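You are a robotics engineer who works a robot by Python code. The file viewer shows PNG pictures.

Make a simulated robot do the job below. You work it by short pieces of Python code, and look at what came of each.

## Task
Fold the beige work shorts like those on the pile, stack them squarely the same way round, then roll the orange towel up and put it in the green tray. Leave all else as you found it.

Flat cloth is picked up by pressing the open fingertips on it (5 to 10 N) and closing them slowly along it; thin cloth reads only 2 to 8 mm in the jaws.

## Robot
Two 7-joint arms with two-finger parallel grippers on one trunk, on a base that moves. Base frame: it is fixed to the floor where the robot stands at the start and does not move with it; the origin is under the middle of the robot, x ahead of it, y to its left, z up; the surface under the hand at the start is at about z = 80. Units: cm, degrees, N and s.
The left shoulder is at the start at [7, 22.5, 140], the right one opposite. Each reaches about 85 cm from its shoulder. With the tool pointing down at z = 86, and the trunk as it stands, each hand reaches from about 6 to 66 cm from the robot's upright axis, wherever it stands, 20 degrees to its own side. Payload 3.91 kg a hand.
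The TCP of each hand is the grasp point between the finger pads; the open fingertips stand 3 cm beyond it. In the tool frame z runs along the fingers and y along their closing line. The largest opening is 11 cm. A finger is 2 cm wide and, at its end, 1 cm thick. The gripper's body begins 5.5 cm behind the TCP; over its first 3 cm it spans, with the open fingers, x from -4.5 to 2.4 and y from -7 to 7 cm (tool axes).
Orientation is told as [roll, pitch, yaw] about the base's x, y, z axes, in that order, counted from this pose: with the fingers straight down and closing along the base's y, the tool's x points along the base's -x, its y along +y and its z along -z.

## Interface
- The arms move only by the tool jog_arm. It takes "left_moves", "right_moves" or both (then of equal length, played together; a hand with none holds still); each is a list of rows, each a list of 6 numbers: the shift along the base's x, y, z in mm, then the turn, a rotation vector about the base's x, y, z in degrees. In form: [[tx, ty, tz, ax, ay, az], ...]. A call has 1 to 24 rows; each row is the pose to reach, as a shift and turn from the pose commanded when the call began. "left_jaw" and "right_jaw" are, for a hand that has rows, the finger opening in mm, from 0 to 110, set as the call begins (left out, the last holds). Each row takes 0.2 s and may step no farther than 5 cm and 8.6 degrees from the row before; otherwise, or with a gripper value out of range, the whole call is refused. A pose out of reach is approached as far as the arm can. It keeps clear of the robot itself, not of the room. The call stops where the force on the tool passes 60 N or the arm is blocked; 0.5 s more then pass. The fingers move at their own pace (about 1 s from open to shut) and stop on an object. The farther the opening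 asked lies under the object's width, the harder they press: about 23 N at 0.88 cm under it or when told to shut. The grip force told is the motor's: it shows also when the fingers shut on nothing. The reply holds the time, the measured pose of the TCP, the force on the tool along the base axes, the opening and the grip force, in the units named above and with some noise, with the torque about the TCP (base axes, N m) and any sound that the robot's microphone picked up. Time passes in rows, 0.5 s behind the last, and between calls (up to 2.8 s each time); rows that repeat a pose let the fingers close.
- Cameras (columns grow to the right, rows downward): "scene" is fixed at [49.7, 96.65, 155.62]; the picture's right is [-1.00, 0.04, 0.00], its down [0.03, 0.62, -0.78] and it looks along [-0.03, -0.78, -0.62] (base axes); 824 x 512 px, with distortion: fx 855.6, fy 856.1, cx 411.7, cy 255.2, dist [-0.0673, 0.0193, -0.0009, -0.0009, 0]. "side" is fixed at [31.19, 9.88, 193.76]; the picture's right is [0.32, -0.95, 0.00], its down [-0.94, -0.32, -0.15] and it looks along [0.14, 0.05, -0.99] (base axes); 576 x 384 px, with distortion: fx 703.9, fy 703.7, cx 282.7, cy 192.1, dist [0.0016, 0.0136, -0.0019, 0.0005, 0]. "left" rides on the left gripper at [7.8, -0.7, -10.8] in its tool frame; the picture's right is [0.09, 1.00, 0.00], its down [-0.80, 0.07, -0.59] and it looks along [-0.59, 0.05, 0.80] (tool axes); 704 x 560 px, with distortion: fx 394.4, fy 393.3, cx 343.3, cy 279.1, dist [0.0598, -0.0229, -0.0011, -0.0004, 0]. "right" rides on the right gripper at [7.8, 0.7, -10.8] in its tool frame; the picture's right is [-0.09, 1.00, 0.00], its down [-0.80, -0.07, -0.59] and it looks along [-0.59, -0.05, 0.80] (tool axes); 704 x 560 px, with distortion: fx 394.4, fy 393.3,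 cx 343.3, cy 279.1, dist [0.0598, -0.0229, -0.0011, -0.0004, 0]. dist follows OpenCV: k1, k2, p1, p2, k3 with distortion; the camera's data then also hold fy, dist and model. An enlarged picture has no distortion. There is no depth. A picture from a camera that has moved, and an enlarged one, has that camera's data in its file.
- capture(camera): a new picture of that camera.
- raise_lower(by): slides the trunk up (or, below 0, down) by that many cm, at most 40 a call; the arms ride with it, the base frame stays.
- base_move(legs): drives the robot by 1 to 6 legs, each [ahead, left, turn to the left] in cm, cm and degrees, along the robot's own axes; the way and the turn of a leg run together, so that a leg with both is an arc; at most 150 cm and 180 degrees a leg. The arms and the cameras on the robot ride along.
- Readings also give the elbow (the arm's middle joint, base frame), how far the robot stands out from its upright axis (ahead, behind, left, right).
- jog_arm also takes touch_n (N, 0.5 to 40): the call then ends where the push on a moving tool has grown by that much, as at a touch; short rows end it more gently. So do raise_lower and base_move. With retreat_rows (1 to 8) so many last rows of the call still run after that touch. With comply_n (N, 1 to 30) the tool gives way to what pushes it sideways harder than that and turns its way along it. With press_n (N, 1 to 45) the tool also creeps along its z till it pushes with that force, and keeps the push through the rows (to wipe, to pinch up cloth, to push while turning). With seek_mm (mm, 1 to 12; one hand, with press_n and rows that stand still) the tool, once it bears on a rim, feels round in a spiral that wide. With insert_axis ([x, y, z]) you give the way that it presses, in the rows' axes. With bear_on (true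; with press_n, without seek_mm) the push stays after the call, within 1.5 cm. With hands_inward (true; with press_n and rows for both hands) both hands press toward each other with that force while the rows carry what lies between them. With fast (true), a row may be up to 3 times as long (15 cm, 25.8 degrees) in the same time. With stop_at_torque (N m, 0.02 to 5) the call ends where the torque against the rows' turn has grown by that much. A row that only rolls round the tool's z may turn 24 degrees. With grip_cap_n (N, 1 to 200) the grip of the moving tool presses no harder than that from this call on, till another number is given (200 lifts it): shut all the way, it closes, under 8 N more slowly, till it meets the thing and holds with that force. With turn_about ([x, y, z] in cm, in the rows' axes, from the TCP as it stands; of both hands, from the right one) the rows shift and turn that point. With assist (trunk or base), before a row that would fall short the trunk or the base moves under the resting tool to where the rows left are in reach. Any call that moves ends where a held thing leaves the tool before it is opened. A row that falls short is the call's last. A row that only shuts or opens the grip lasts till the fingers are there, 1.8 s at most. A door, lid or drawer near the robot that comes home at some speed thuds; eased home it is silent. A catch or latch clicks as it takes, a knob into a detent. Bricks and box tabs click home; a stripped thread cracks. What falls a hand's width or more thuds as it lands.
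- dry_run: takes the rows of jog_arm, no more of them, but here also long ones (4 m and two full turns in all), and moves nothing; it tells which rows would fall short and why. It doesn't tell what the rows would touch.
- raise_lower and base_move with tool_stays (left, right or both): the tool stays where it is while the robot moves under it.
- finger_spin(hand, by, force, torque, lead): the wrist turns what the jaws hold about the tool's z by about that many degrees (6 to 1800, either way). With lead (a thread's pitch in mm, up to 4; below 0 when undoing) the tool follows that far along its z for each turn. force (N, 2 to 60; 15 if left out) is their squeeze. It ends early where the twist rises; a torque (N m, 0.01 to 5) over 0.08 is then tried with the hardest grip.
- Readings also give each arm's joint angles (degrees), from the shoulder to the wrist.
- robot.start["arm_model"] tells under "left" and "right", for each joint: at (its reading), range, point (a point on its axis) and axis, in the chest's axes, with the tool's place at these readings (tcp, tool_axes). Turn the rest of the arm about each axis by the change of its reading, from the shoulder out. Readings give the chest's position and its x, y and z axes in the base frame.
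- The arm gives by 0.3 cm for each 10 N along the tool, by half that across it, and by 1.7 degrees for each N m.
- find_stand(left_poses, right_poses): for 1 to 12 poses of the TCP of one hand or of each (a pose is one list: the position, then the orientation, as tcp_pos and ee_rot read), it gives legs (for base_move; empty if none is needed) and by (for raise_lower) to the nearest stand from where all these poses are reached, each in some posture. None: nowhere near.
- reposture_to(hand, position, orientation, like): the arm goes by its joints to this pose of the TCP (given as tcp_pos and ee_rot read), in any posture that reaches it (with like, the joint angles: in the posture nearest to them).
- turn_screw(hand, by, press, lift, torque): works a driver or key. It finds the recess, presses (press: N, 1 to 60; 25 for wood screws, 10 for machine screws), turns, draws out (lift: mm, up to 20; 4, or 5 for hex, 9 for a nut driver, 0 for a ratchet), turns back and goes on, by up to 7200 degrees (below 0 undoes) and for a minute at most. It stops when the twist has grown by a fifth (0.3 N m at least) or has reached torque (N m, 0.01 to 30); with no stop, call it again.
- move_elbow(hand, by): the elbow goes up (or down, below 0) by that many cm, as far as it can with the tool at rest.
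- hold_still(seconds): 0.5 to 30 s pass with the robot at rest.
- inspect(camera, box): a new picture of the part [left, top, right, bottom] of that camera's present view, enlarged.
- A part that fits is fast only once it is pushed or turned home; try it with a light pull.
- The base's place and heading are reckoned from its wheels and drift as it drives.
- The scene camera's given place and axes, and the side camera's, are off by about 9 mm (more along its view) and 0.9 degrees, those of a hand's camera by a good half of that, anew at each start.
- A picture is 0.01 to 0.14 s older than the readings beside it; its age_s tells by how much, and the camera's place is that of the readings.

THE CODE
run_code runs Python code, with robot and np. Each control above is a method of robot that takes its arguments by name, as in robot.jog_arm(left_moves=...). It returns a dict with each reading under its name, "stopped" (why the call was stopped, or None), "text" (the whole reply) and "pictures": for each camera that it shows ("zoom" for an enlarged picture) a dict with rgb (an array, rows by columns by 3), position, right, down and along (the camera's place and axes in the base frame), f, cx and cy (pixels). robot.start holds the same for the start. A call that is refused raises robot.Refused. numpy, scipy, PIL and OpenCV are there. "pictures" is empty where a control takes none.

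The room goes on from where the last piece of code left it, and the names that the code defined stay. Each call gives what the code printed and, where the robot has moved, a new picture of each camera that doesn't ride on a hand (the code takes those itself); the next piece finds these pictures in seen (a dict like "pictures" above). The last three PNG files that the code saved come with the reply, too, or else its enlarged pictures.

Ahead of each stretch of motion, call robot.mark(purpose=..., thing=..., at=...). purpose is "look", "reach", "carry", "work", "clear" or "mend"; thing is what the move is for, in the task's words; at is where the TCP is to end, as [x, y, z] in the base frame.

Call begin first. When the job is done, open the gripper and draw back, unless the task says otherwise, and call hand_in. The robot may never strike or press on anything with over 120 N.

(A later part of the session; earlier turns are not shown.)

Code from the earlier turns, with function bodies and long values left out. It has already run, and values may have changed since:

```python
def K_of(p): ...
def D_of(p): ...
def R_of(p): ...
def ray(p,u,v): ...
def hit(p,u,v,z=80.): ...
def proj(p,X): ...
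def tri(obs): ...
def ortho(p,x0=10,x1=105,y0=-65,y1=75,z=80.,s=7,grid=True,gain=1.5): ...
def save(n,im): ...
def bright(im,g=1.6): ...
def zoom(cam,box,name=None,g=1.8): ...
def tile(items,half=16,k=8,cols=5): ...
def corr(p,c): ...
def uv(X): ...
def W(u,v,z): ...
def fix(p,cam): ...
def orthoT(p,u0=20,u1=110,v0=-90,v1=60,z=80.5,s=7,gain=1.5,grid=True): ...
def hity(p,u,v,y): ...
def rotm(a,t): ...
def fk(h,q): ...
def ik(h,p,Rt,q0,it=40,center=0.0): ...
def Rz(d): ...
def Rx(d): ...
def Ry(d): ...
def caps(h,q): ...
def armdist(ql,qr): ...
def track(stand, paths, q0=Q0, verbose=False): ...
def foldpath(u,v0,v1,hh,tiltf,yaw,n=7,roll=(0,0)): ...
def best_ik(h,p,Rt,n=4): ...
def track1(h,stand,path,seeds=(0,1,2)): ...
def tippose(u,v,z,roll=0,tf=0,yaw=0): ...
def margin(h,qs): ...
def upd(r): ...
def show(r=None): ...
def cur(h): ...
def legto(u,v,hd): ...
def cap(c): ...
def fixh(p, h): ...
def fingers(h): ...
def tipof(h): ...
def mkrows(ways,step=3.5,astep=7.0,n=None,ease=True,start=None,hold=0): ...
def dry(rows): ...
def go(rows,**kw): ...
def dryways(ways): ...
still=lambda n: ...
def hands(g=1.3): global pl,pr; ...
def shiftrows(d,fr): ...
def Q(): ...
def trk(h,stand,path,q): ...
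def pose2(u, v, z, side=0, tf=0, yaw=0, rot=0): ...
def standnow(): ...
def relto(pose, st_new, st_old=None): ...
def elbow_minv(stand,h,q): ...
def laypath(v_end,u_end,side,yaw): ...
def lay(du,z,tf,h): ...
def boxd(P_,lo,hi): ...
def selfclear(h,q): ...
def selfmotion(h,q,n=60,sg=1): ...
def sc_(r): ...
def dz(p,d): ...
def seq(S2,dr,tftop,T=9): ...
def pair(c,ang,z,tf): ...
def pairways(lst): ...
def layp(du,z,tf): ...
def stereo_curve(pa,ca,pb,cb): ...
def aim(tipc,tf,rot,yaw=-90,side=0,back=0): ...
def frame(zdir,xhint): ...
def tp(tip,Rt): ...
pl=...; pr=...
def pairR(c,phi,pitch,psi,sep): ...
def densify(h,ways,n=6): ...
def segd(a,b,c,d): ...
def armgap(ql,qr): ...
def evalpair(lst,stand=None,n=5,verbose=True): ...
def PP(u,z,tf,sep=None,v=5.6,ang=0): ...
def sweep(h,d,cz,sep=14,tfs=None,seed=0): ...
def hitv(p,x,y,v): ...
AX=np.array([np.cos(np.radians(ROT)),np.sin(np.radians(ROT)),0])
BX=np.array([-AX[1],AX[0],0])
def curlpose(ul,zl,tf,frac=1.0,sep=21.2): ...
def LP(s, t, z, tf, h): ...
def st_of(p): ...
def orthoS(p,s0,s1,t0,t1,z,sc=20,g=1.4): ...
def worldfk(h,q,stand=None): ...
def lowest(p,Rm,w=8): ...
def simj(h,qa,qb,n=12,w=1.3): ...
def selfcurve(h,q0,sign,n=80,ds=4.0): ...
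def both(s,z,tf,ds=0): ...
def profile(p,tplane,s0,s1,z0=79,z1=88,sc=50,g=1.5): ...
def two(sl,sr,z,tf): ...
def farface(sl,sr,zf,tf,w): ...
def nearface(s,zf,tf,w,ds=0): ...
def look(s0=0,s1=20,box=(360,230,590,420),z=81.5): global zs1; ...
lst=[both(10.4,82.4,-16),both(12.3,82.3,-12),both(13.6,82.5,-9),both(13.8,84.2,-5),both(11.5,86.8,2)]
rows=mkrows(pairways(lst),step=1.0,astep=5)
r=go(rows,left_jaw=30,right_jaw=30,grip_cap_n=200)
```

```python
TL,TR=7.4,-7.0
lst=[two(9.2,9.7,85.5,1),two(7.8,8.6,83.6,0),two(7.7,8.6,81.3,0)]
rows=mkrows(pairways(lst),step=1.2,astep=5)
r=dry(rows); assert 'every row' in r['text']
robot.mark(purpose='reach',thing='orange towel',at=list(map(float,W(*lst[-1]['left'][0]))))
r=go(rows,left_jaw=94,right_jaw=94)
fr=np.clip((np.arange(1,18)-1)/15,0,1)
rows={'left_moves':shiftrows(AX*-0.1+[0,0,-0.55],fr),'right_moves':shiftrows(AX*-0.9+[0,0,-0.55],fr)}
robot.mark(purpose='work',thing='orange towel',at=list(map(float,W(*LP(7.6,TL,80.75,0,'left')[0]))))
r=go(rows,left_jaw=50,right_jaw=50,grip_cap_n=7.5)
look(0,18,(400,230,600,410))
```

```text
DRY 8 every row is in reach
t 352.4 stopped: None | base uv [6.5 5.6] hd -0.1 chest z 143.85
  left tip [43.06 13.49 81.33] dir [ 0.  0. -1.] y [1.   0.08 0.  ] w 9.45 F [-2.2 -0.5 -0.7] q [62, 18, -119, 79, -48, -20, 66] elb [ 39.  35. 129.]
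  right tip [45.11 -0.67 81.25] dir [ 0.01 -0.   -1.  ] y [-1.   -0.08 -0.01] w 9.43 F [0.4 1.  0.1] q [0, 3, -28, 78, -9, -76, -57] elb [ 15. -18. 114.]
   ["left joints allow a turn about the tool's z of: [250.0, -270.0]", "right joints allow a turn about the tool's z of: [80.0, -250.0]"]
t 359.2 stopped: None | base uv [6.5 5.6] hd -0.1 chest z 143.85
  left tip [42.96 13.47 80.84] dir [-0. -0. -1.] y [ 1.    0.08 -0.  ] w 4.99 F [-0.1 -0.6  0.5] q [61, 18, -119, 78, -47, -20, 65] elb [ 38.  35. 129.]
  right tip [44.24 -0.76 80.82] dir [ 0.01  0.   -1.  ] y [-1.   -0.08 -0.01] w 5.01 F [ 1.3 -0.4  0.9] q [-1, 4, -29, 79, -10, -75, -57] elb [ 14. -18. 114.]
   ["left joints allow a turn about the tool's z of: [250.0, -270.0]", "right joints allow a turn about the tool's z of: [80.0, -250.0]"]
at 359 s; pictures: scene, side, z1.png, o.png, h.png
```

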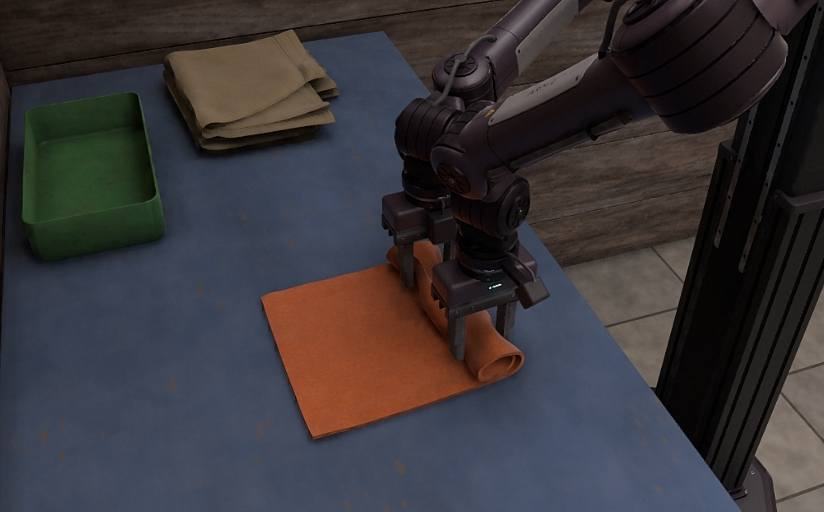

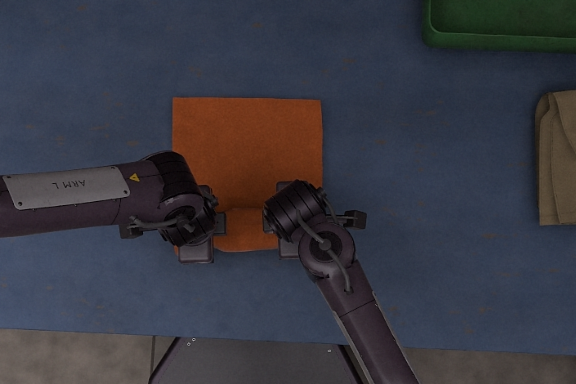

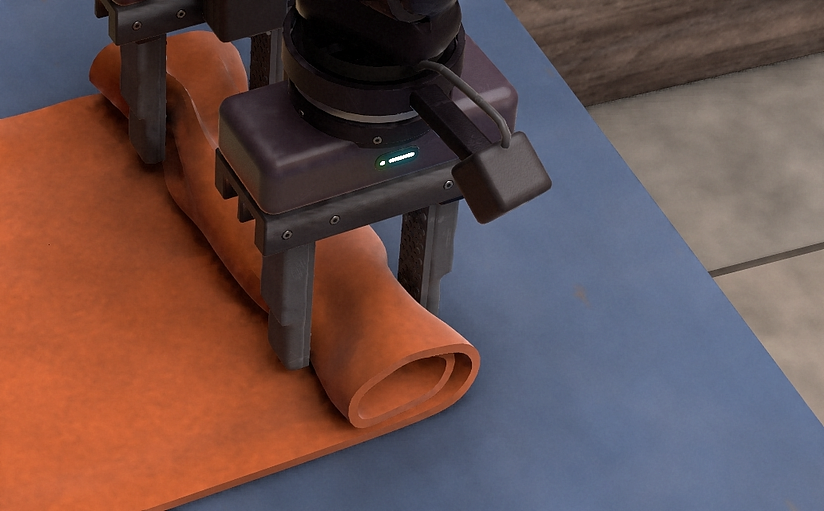

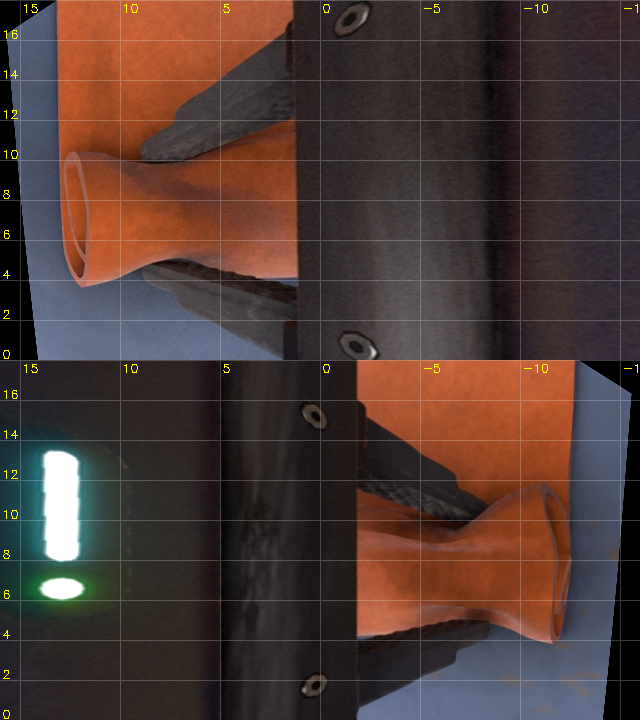

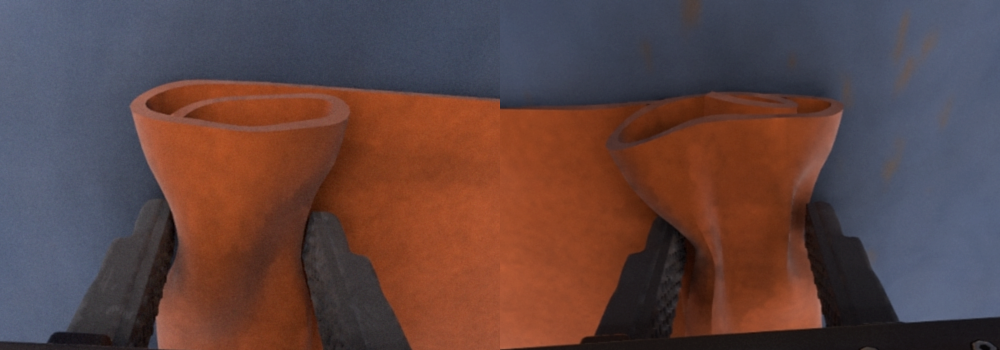

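```python
def scoop(sf_l,sf_r,w,tf,zn=80.42):
    # far fingertip's inner edge at sf, near fingertip's outer corner at height zn
    a=np.radians(tf);return two(sf_l-w/2*np.cos(a),sf_r-w/2*np.cos(a),zn+(w/2+1)*np.sin(a),tf)
lst=[two(7.4,7.5,82.2,8),two(6.6,6.8,84.2,20),scoop(8.0,8.3,6.4,32,80.9),scoop(7.8,8.1,6.4,32)]
rows=mkrows(pairways(lst),step=1.2,astep=5.5)
for h in rows: rows[h]=still(1)+rows[h]
r=dry(rows); assert 'every row' in r['text']
dryways(pairways(lst+[scoop(7.8,8.1,1.1,32),both(1,82.6,20),both(2,84.6,5),both(4.8,85.7,-10),both(7.6,84.7,-20),both(8.8,83,-20)]))
robot.mark(purpose='reach',thing='orange towel',at=list(map(float,W(*lst[-1]['left'][0]))))
r=go(rows,left_jaw=64,right_jaw=64,grip_cap_n=200)
look(0,18,(400,230,600,410))
```

```text
DRY 9 every row is in reach
DRY every row is in reach
t 362.1 stopped: None | base uv [6.5 5.6] hd -0.1 chest z 143.87
  left tip [40.5  13.36 82.59] dir [ 0.53  0.05 -0.85] y [0.85 0.06 0.53] w 6.37 F [-0.2  0.3  0.5] q [59, 15, -135, 94, -26, -64, 71] elb [ 38.  34. 128.]
  right tip [41.94 -1.02 82.57] dir [ 0.53  0.04 -0.85] y [-0.84 -0.06 -0.53] w 6.42 F [ 0.1 -1.1 -1.5] q [-2, 27, -66, 92, 32, -48, -52] elb [ 13. -29. 116.]
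   ["left joints allow a turn about the tool's z of: [270.0, -260.0]", "right joints allow a turn about the tool's z of: [130.0, -240.0]"]
at 362 s; pictures: scene, side, z1.png, o.png, h.png
```

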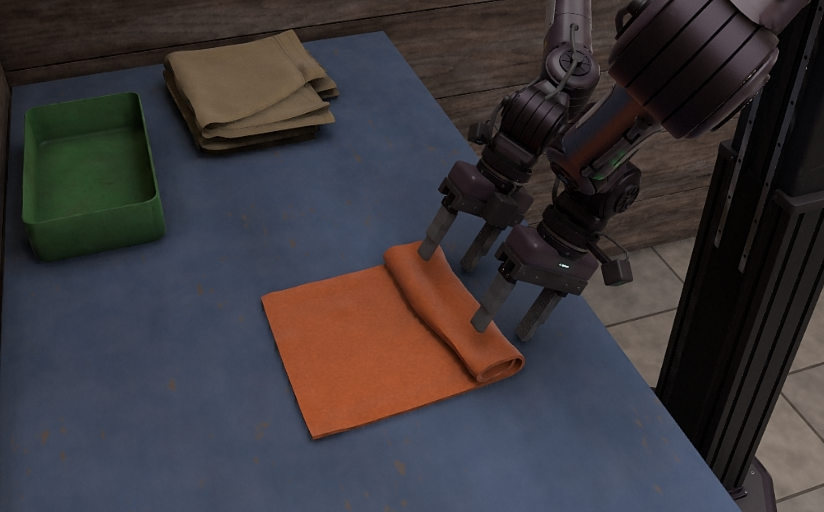

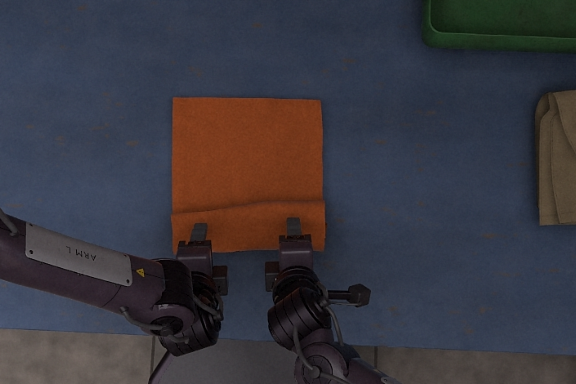

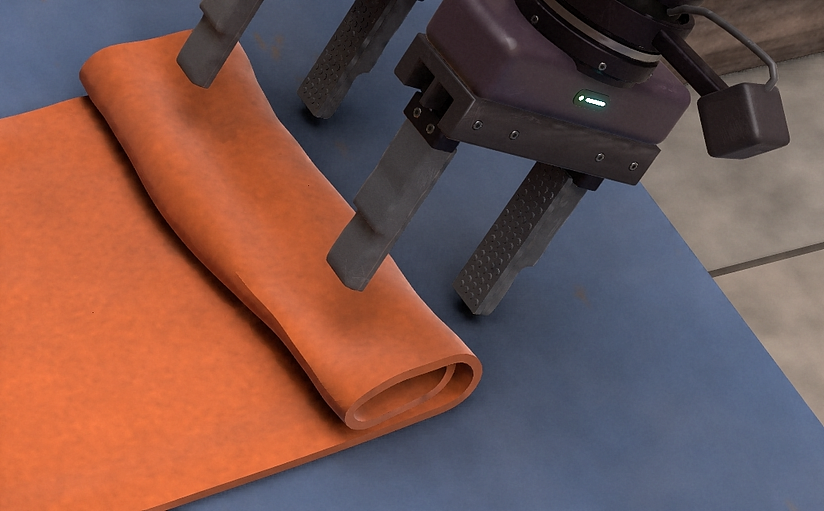

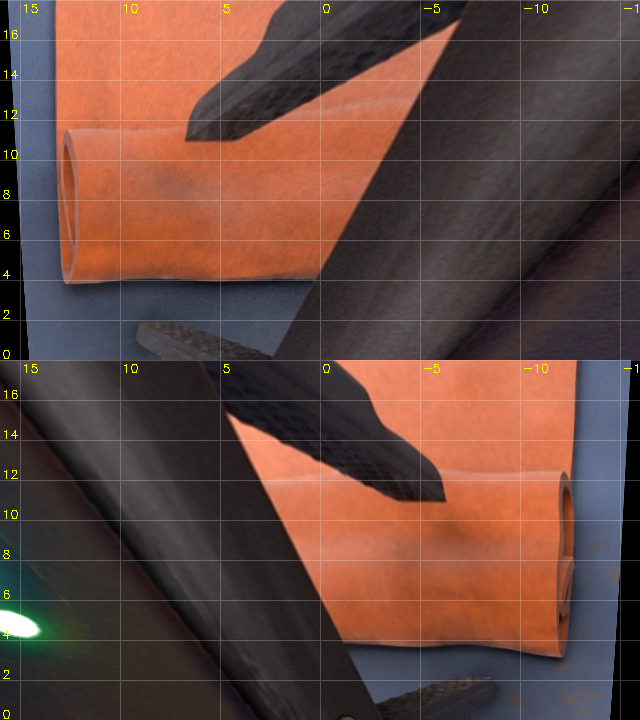

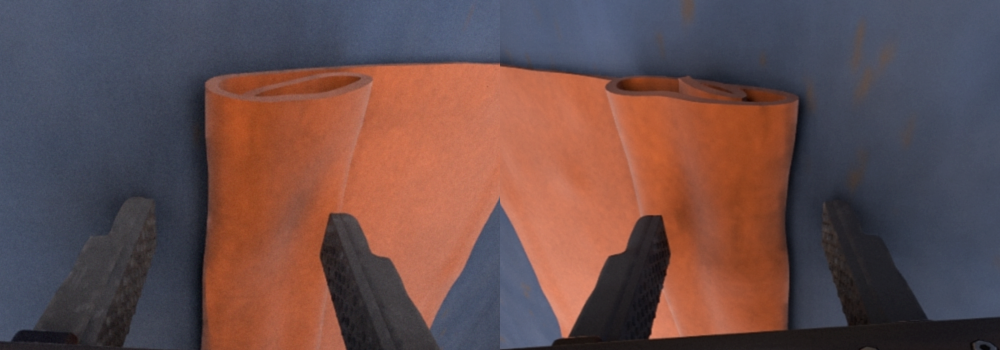

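```python
pd=cap('side');ps=cap('scene')
for nm,(x,y,z) in dict(farL=(172,97,80.4),farR=(321,99,80.4),farM=(246,98,80.4)).items():
    print(nm,st_of(uv(hit(pd,x,y,z))).round(2))
for nm,(x,y,z) in dict(farL=(312,438,80.3),farR=(261,297,80.4)).items():
    print('scene',nm,st_of(uv(hit(ps,x,y,z))).round(2))
TL,TR=8.3,-8.1
su,sv,sh,cz=standnow()
for dzz in (0,-3,-5,-8):
    st=(su,sv,sh,cz+dzz);out=[]
    for h in('left','right'):
        path=densify(h,[both(12,90,25)[h],both(26.8,88,5)[h],both(26.8,80.4,0)[h]],5)
        e,qs=trk(h,st,path,Q()[h]);out.append((round(e,2),qs[-1].round().astype(int).tolist()))
    print(dzz,out)
dryways(pairways([both(8,88,30),both(18,90,15),both(26.8,86,3),both(26.8,80.4,0)]))
```

```text
farL [30.55 11.84 80.4 ]
farR [ 29.21 -12.94  80.4 ]
farM [29.88 -0.46 80.4 ]
scene farL [30.58 11.66 80.3 ]
scene farR [ 29.19 -12.64  80.4 ]
0 [(np.float64(0.05), [47, -4, -35, 11, -35, -48, -30]), (np.float64(0.68), [46, -14, -13, 7, 0, -54, -76])]
-3 [(np.float64(0.04), [50, 0, -54, 19, -54, -39, -4]), (np.float64(0.05), [43, -8, -25, 21, -23, -61, -50])]
-5 [(np.float64(0.04), [52, 4, -64, 26, -61, -33, 9]), (np.float64(0.04), [39, -6, -23, 31, -27, -67, -48])]
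-8 [(np.float64(0.05), [57, 8, -75, 36, -67, -25, 23]), (np.float64(0.05), [34, -6, -19, 43, -24, -76, -53])]
DRY right hand would fall short: row 4 (row 4: the arm is stretched; short by 1.3 cm and 1.0 degrees; the last pose is in reach with the trunk moved by -15.0 cm; with assist the robot looks for a place from which the rows are in reach)
at 362 s; pictures: scene, side
```

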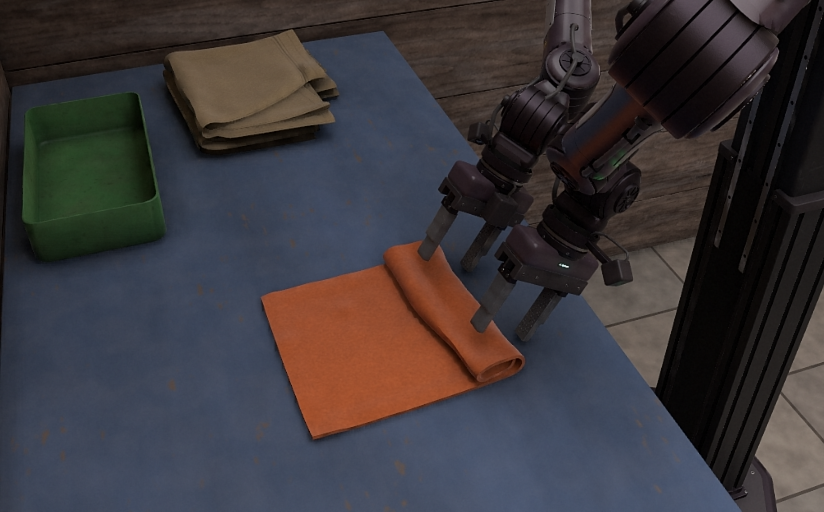

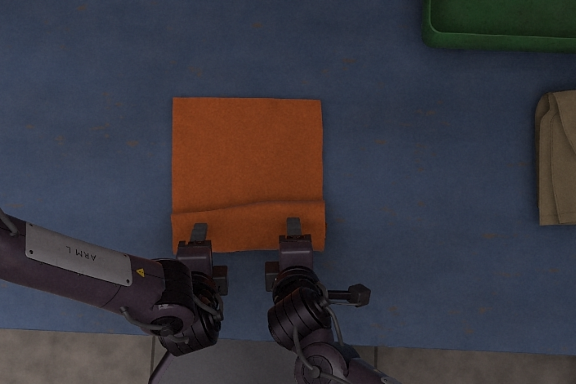

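```python
Pe=np.array([36,5.6,0])+29.88*AX-0.5*BX; A2=1.35
ax2=Rz(A2)@np.array([1,0,0]);bx2=Rz(A2)@np.array([0,1,0])
def hem(dl,dr,z,tf,half=8.2):
    l=Pe-ax2*dl+bx2*half;r_=Pe-ax2*dr-bx2*half
    return {'left':pose2(l[0],l[1],z,0,tf,-90,A2),'right':pose2(r_[0],r_[1],z,0,tf,90,A2)}
lst=[both(6,86.5,29),both(15,90.5,16),hem(3.8,3.8,90.5,0)]
rows=mkrows(pairways(lst),step=2.6,astep=5.5)
r=dry(rows); assert 'every row' in r['text']
robot.mark(purpose='mend',thing='orange towel',at=list(map(float,W(*hem(3.8,3.8,80.4,0)['left'][0]))))
r=go(rows,left_jaw=36,right_jaw=36)
r=upd(robot.raise_lower(by=-6));show(r)
hands(1.2)
save('o.png',np.hstack([orthoT(pl,54,72,-8,23,80.4,20,1.3),orthoT(pr,54,72,-8,23,80.4,20,1.3)]))
dryways(pairways([hem(3.8,3.8,80.2,0)]))
```

```text
DRY 12 every row is in reach
t 364.9 stopped: None | base uv [6.5 5.6] hd -0.1 chest z 143.93
  left tip [61.94 15.55 90.44] dir [ 0. -0. -1.] y [1.   0.02 0.  ] w 3.59 F [-1.1 -0.3 -0.4] q [72, 9, -111, 49, -60, 1, 45] elb [ 42.  31. 134.]
  right tip [62.22 -0.73 90.48] dir [-0.01 -0.   -1.  ] y [-1.   -0.03  0.01] w 3.61 F [-0.5  0.  -1.9] q [27, -7, -16, 56, -12, -84, -62] elb [ 28. -13. 118.]
   ["left joints allow a turn about the tool's z of: [240.0, -270.0]", "right joints allow a turn about the tool's z of: [40.0, -240.0]"]
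t 366.2 stopped: None | base uv [6.5 5.6] hd -0.1 chest z 137.97
  left tip [61.97 15.6  84.51] dir [ 0.01 -0.   -1.  ] y [1.   0.03 0.01] w 3.59 F [-0.2 -0.3 -0.1] q [73, 9, -112, 49, -60, 2, 46] elb [ 42.  31. 128.]
  right tip [62.18 -0.73 84.48] dir [-0. -0. -1.] y [-1.   -0.03  0.  ] w 3.61 F [ 1.  -0.6  0.6] q [27, -7, -16, 56, -11, -84, -64] elb [ 28. -13. 112.]
DRY every row is in reach
at 366 s; pictures: scene, side, l.png, r.png, o.png
```

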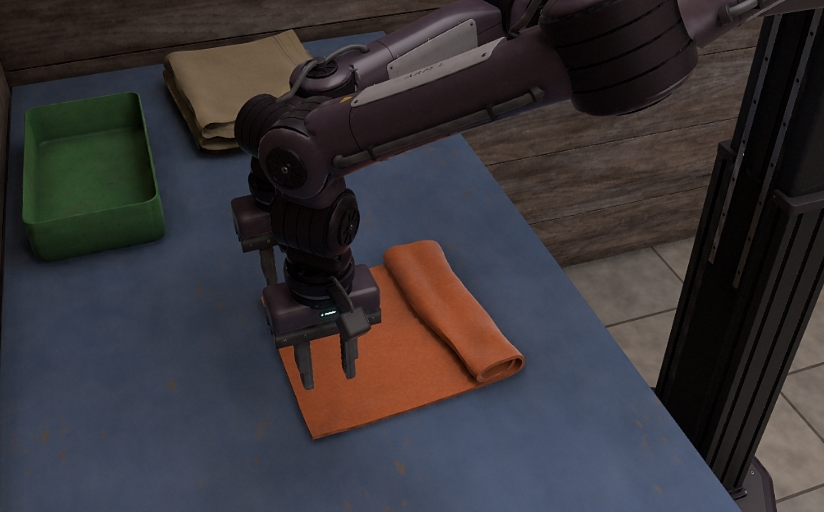

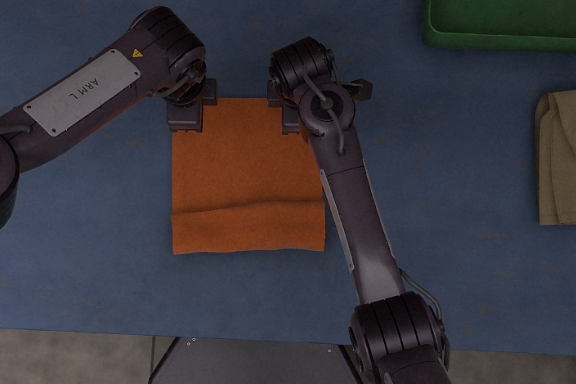

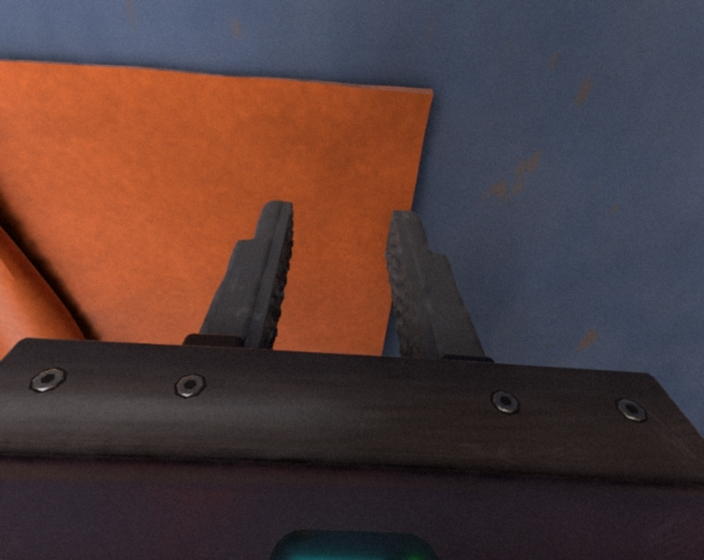

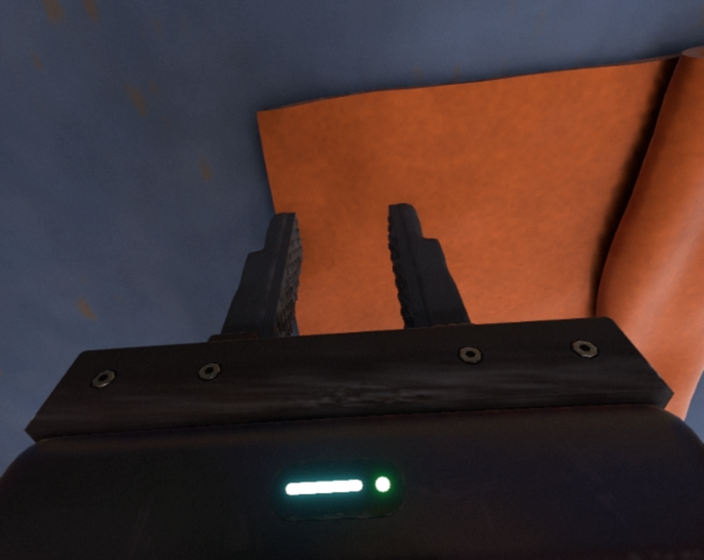

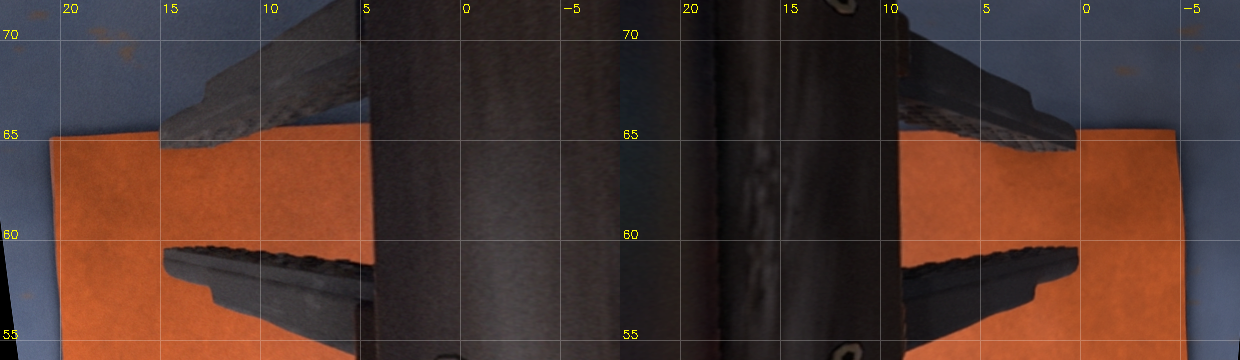

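```python
tg={'left':pose2(61.65,15.9,80.8,0,0,-90,A2),'right':pose2(62.15,-0.5,80.8,0,0,90,A2)}
rows=mkrows(pairways([tg]),step=1.2)
r=dry(rows); assert 'every row' in r['text']
r=go(rows)
r=go({'left_moves':still(5),'right_moves':still(5)},press_n=7)
fr=np.clip((np.arange(1,15)-1)/11,0,1)
rows={'left_moves':shiftrows(ax2*-1.5,fr),'right_moves':shiftrows(ax2*-1.5,fr)}
r=go(rows,left_jaw=0,right_jaw=0,grip_cap_n=7.5,press_n=7)
hands(1.2)
zs1=fix(zoom('scene',[230,280,430,450],'z1.png',1.6),'scene')
```

```text
DRY 5 every row is in reach
t 368.3 stopped: None | base uv [6.5 5.6] hd -0.1 chest z 137.97
  left tip [61.51 15.95 80.82] dir [-0.01  0.   -1.  ] y [ 1.    0.02 -0.01] w 3.59 F [ 0.3 -0.5  0.6] q [68, 5, -114, 40, -57, 4, 42] elb [ 41.  29. 126.]
  right tip [62.09 -0.57 80.85] dir [-0. -0. -1.] y [-1.   -0.03  0.  ] w 3.61 F [ 0.2  0.3 -2.5] q [29, -8, -18, 47, -10, -77, -63] elb [ 29. -13. 113.]
   ["left joints allow a turn about the tool's z of: [240.0, -260.0]", "right joints allow a turn about the tool's z of: [30.0, -230.0]"]
t 369.5 stopped: None | base uv [6.5 5.6] hd -0.1 chest z 137.99
  left tip [61.49 15.87 80.39] dir [-0.  0. -1.] y [ 1.    0.02 -0.  ] w 3.59 F [-0.2 -1.   7.2] q [67, 4, -114, 38, -56, 5, 42] elb [ 41.  28. 126.]
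  right tip [62.12 -0.57 80.33] dir [-0. -0. -1.] y [-1.   -0.03  0.  ] w 3.61 F [-3.3 -1.9  8.6] q [30, -8, -18, 44, -10, -75, -64] elb [ 30. -12. 113.]
   ["left joints allow a turn about the tool's z of: [240.0, -260.0]", "right joints allow a turn about the tool's z of: [30.0, -170.0]"]
t 375.3 stopped: None | base uv [6.5 5.6] hd -0.1 chest z 137.98
  left tip [60.15 15.78 80.38] dir [ 0. -0. -1.] y [1.   0.02 0.  ] w 0.57 F [ 1.3 -1.3  8.8] q [68, 8, -113, 46, -56, 1, 44] elb [ 41.  30. 126.]
  right tip [60.86 -0.46 80.36] dir [ 0.01  0.01 -1.  ] y [-1.   -0.03 -0.01] w 0.53 F [ 2.9 -0.5  6.5] q [26, -7, -18, 51, -10, -77, -63] elb [ 28. -13. 112.]
   ["left joints allow a turn about the tool's z of: [240.0, -260.0]", "right joints allow a turn about the tool's z of: [30.0, -240.0]"]
at 375 s; pictures: scene, side, l.png, r.png, z1.png
```

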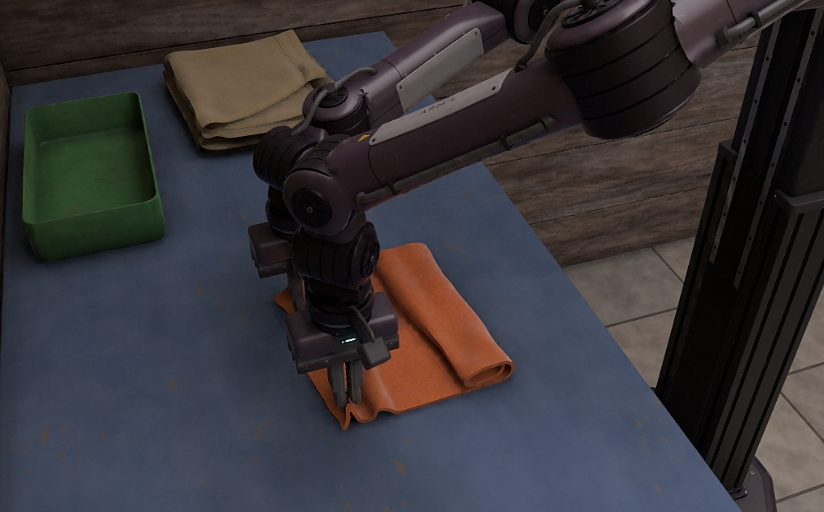

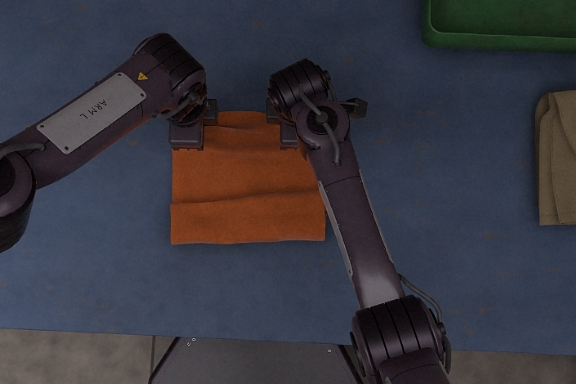

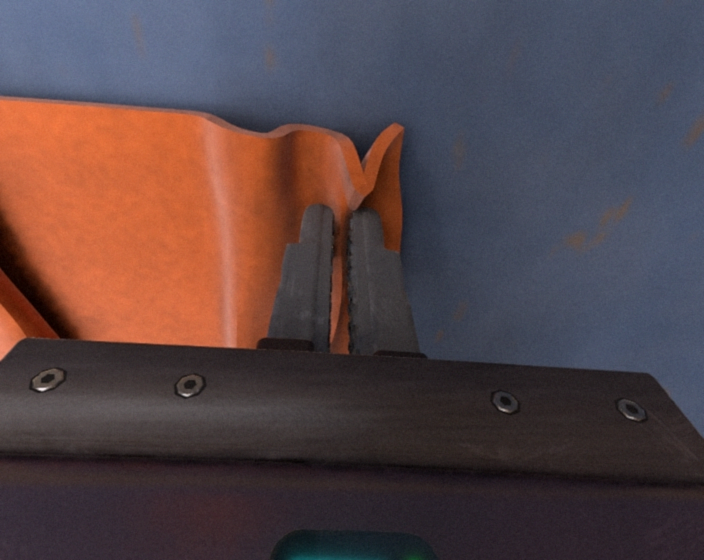

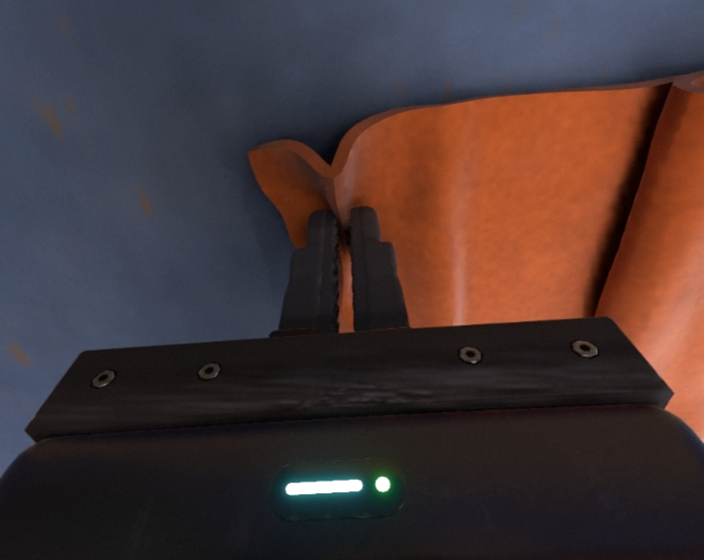

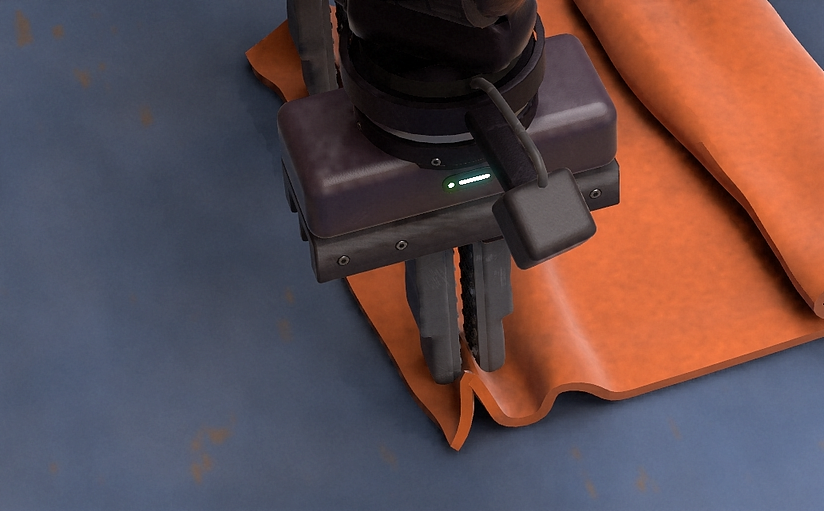

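```python
SEP=16.4
lst=[PP(60.3,85,1,16.3,7.6,2),PP(61,98,12,16.4,7.0,1.5),PP(66,112,30,16.4,6.2,0.7),PP(77,122.3,50,16.4,5.6,0)]
rows=mkrows(pairways(lst),step=2.4,astep=5)
r=dry(rows); assert 'every row' in r['text']
robot.mark(purpose='mend',thing='orange towel',at=list(map(float,W(*lst[-1]['left'][0]))))
r=go(rows,grip_cap_n=200)
hands(1.2)
zs1=fix(zoom('scene',[0,0,420,500],'z1.png',1.4),'scene')
```

```text
DRY 21 every row is in reach
t 379.9 stopped: None | base uv [6.5 5.6] hd -0.1 chest z 137.89
  left tip [ 76.81  13.85 122.06] dir [ 0.76  0.   -0.65] y [ 0.65 -0.    0.76] w 0.41 F [-0.9 -3.2 -1.1] q [104, 26, -99, 87, -61, -31, 56] elb [ 40.  39. 144.]
  right tip [ 76.71  -2.72 121.82] dir [ 0.76 -0.   -0.65] y [-0.65  0.   -0.76] w 0.41 F [ 0.3  1.5 -3.9] q [41, 6, -25, 93, -13, -83, -52] elb [ 34. -19. 117.]
   ["left joints allow a turn about the tool's z of: [250.0, -300.0]", "right joints allow a turn about the tool's z of: [160.0, -250.0]"]
at 382 s; pictures: scene, side, l.png, r.png, z1.png
```

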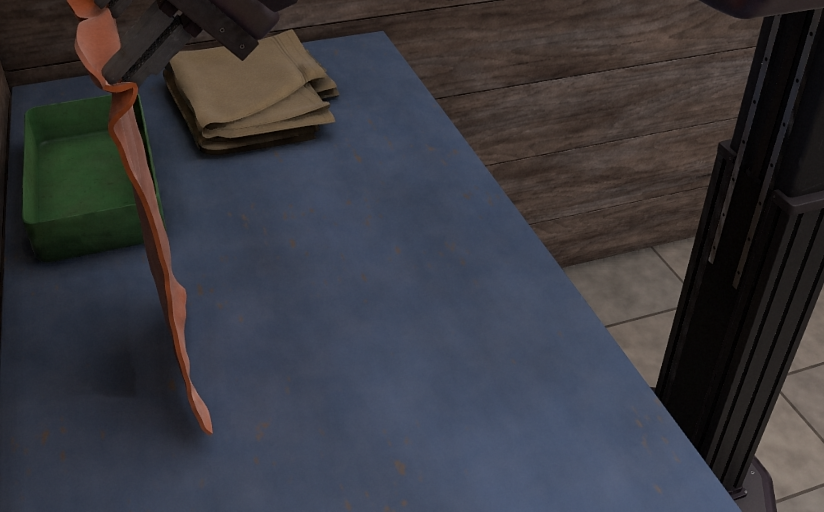

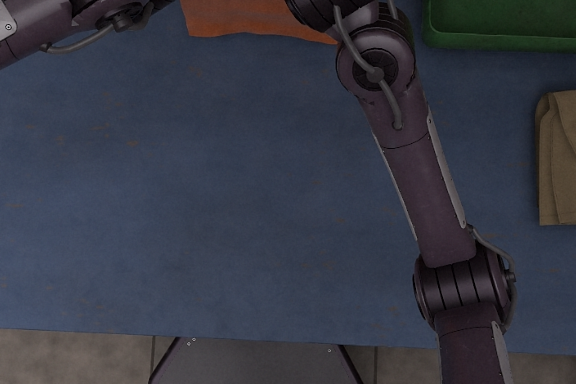

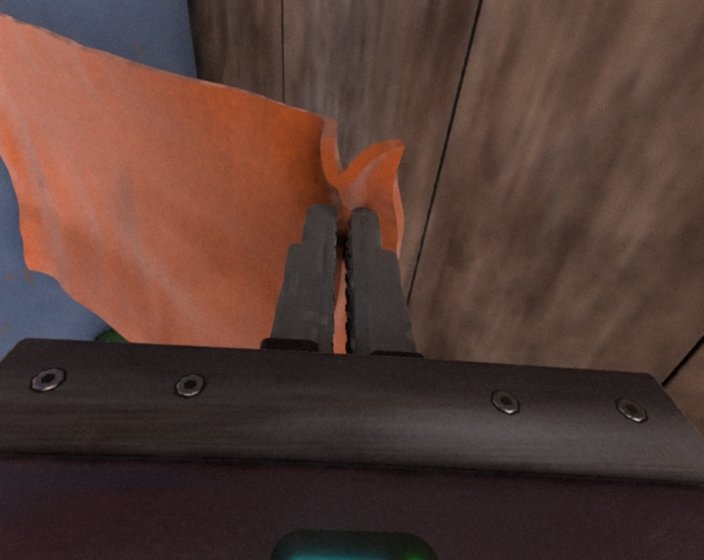

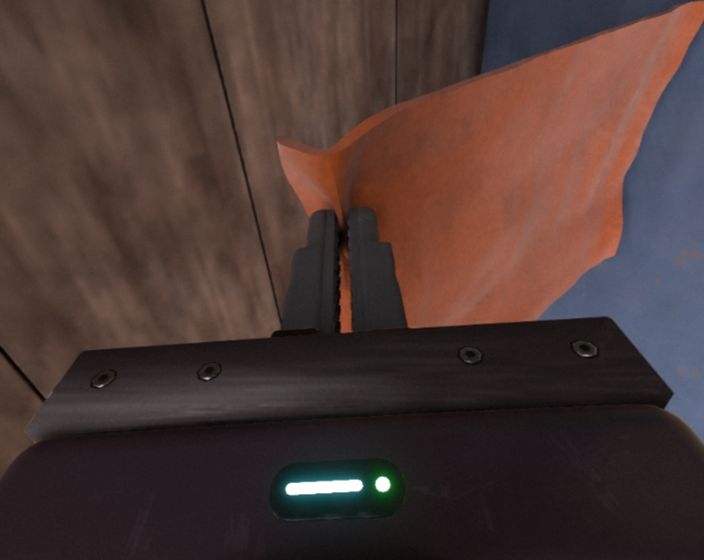

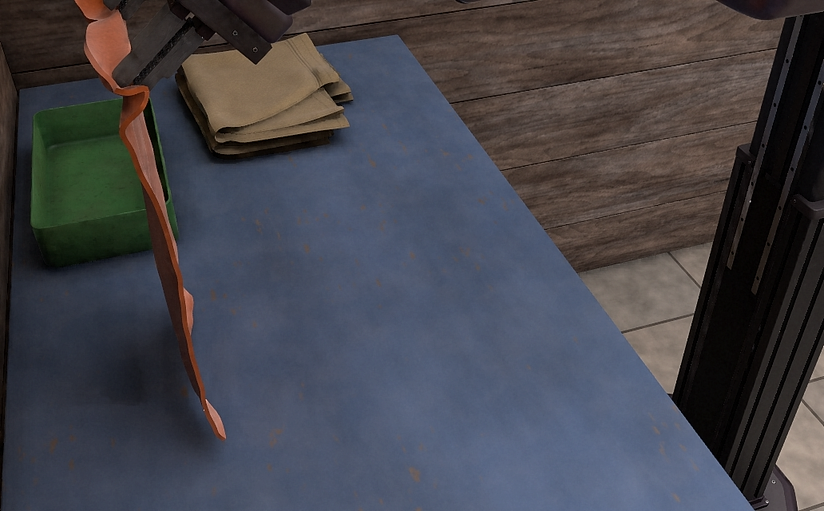

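```python
SEP=16.5
lay=[PP(71.5,118.8,46),PP(58,105,34),PP(44,91.5,14),PP(35.5,85,-6),PP(33,83.6,-16)]
for tf in (-40,-35,-30,-26):
    tuck=[PP(33.6,83.0,tf),PP(35.5,82.0,tf),PP(38.2,81.6,tf+3),PP(35.4,82.4,tf)]
    print(tf);dryways(pairways(lay+tuck))
rows=mkrows(pairways(lay),step=2.9,astep=6)
r=dry(rows)
```

```text
-40
DRY every row is in reach
-35
DRY every row is in reach
-30
DRY every row is in reach
-26
DRY every row is in reach
DRY 22 every row is in reach
at 383 s; pictures: scene, side
```

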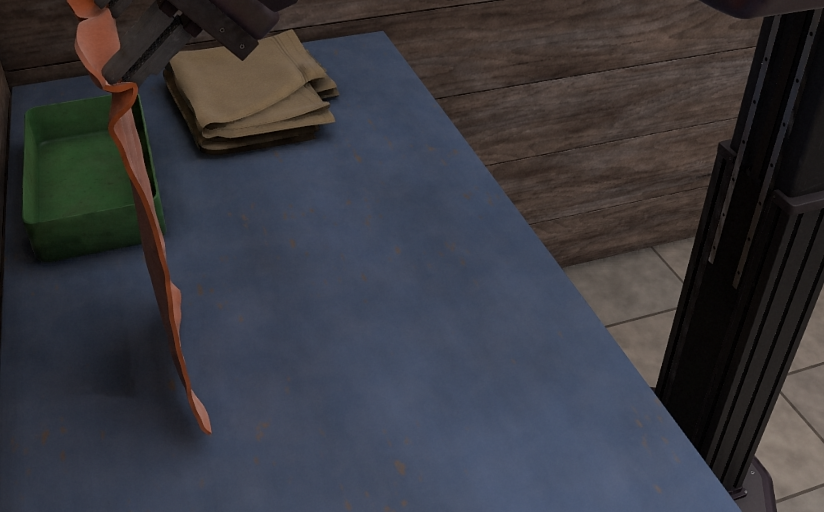

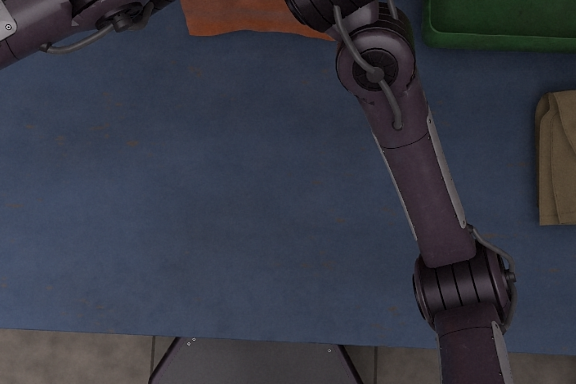

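```python
robot.mark(purpose='work',thing='orange towel',at=list(map(float,W(*lay[-1]['right'][0]))))
r=go(rows)
ROT=0.0;AX=np.array([1.,0,0]);BX=np.array([0,1.,0]);TL,TR=8.25,-8.25
look(-8,10,(470,240,650,400))
pd=cap('side')
```

```text
t 388.1 stopped: None | base uv [6.5 5.6] hd -0.1 chest z 137.94
  left tip [32.97 13.85 83.54] dir [-0.27  0.   -0.96] y [ 0.96  0.   -0.27] w 0.39 F [-0.4 -2.  -1.4] q [65, 25, -113, 98, -64, -12, 72] elb [ 38.  39. 126.]
  right tip [33.04 -2.65 83.57] dir [-0.27 -0.   -0.96] y [-0.96  0.01  0.27] w 0.39 F [ 0.6  1.3 -1.3] q [-18, -1, -20, 103, -11, -102, -60] elb [  5. -16. 109.]
   ["left joints allow a turn about the tool's z of: [260.0, -110.0]", "right joints allow a turn about the tool's z of: [30.0, -80.0]"]
at 388 s; pictures: scene, side, z1.png, o.png, h.png
```

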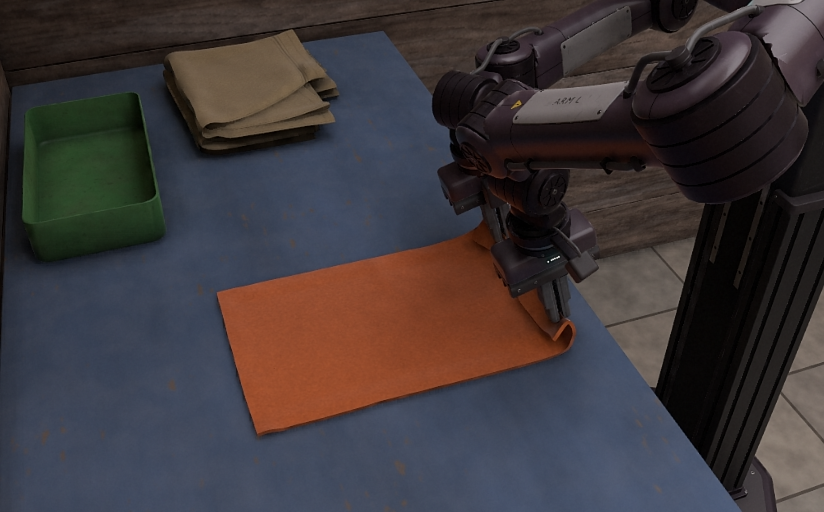

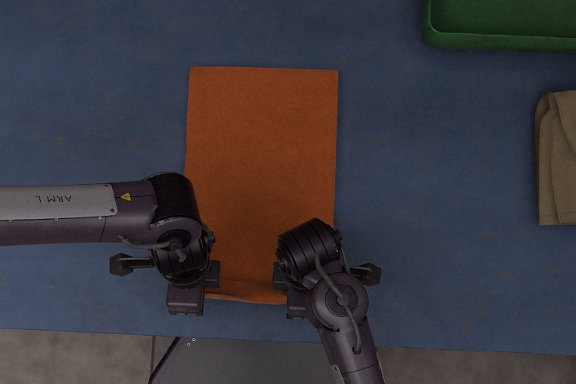

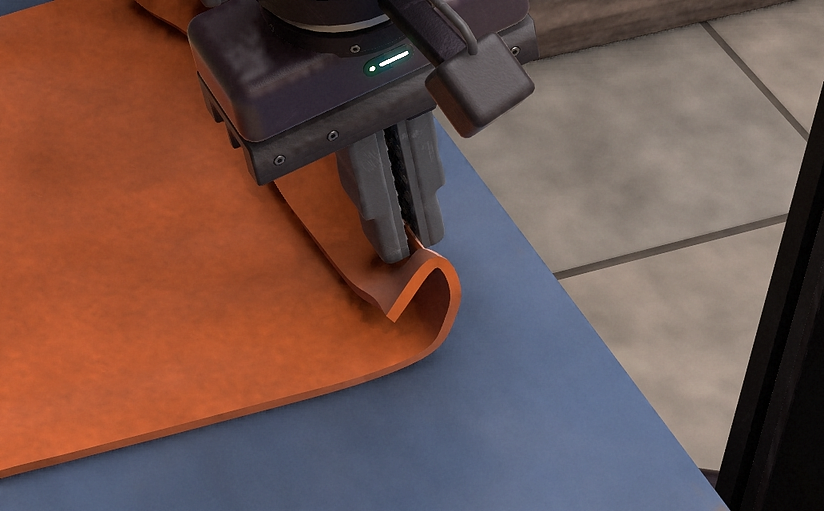

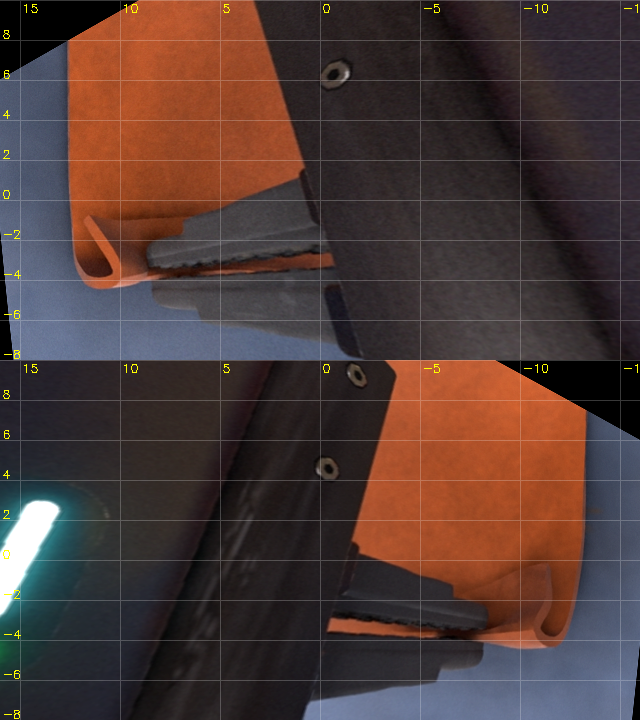

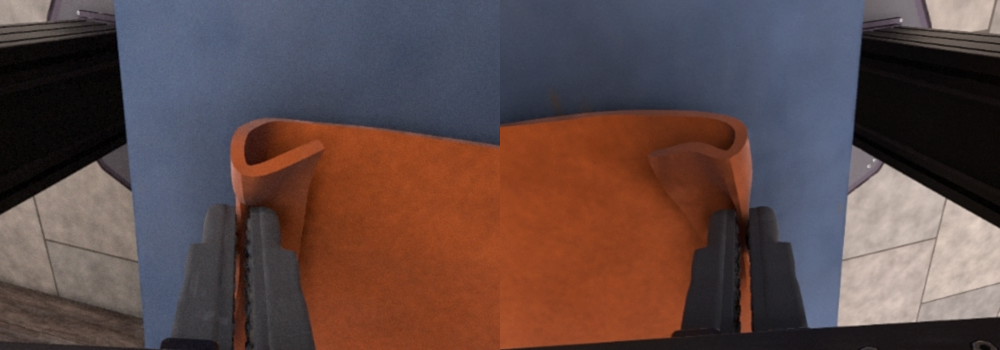

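```python
tuck=[PP(32.8,83.4,-30),PP(33.1,82.8,-40),PP(35,82.5,-40),PP(36.8,82.1,-39),PP(38,81.6,-37)]
rows=mkrows(pairways(tuck),step=0.9,astep=5.5)
r=dry(rows); assert 'every row' in r['text']
robot.mark(purpose='work',thing='orange towel',at=list(map(float,W(*tuck[-1]['right'][0]))))
r=go(rows)
look(-8,10,(450,240,630,400))
```

```text
DRY 12 right hand would fall short: row 5, 6, 7, 8, 9, 10, 11, 12 (row 5: the arm would meet the robot's body; short by 0.9 cm and 8.0 degrees; another posture of the arm reaches the last pose; with assist the robot looks for a place from which the rows are in reach)
Traceback (most recent call last):
  File "code167", line 3, in <module>
    r=dry(rows); assert 'every row' in r['text']
                        ^^^^^^^^^^^^^^^^^^^^^^^^
AssertionError
at 388 s; pictures: scene, side
```

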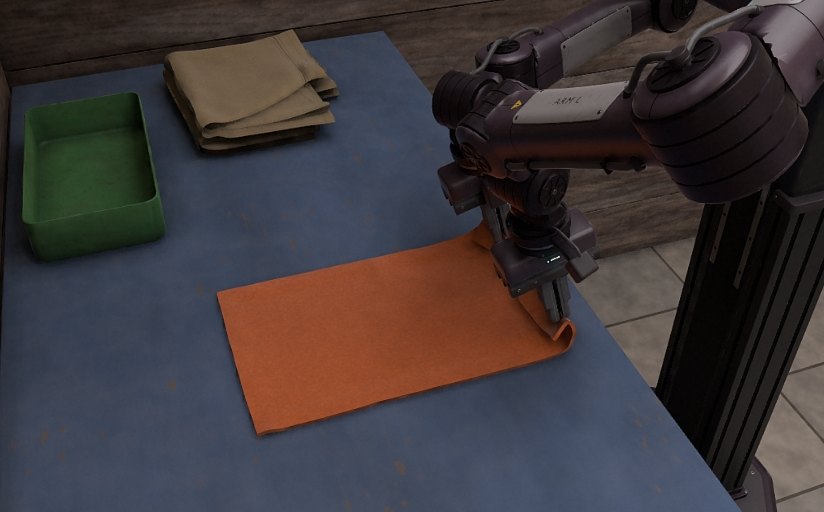

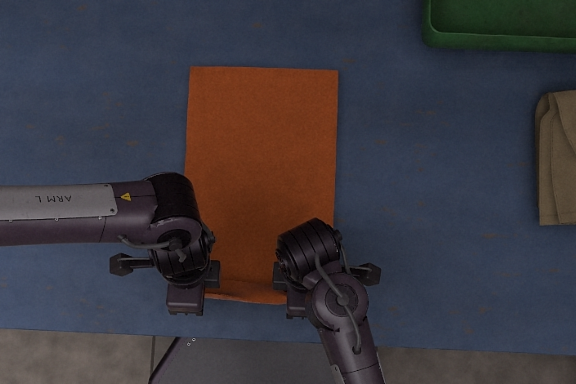

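```python
for tf in (-36,-33,-30,-28):
    tuck=[PP(32.8,83.4,-26),PP(33.1,82.8,tf),PP(35,82.5,tf),PP(36.8,82.1,tf),PP(38,81.6,tf)]
    rows=mkrows(pairways(tuck),step=0.9,astep=5.5)
    r=robot.dry_run(**rows);print(tf,r['text'][:150])
for tf in (-30,-35,-40):
    e,qs=trk('right',standnow(),densify('right',[PP(33.1,82.8,tf)['right'],PP(38,81.6,tf)['right']],4),Q()['right'])
    print(tf,round(e,2),[(q.round().astype(int).tolist(),np.round(selfclear('right',q),1).tolist()) for q in (qs[3],qs[-1])])
```

```text
-36 every row is in reach
-33 every row is in reach
-30 every row is in reach
-28 every row is in reach
-30 0.0 [([-10, -6, -18, 91, 2, -112, -73], [6.3, 10.4]), ([0, -7, -17, 79, 7, -110, -79], [6.2, 11.0])]
-35 1.09 [([-8, -8, -15, 87, 0, -112, -73], [6.1, 10.3]), ([2, -9, -12, 74, 0, -112, -75], [5.4, 10.5])]
-40 2.31 [([-6, -9, -13, 82, 0, -112, -74], [5.7, 10.4]), ([6, -11, -10, 68, 0, -112, -75], [4.8, 10.5])]
at 388 s; pictures: scene, side
```

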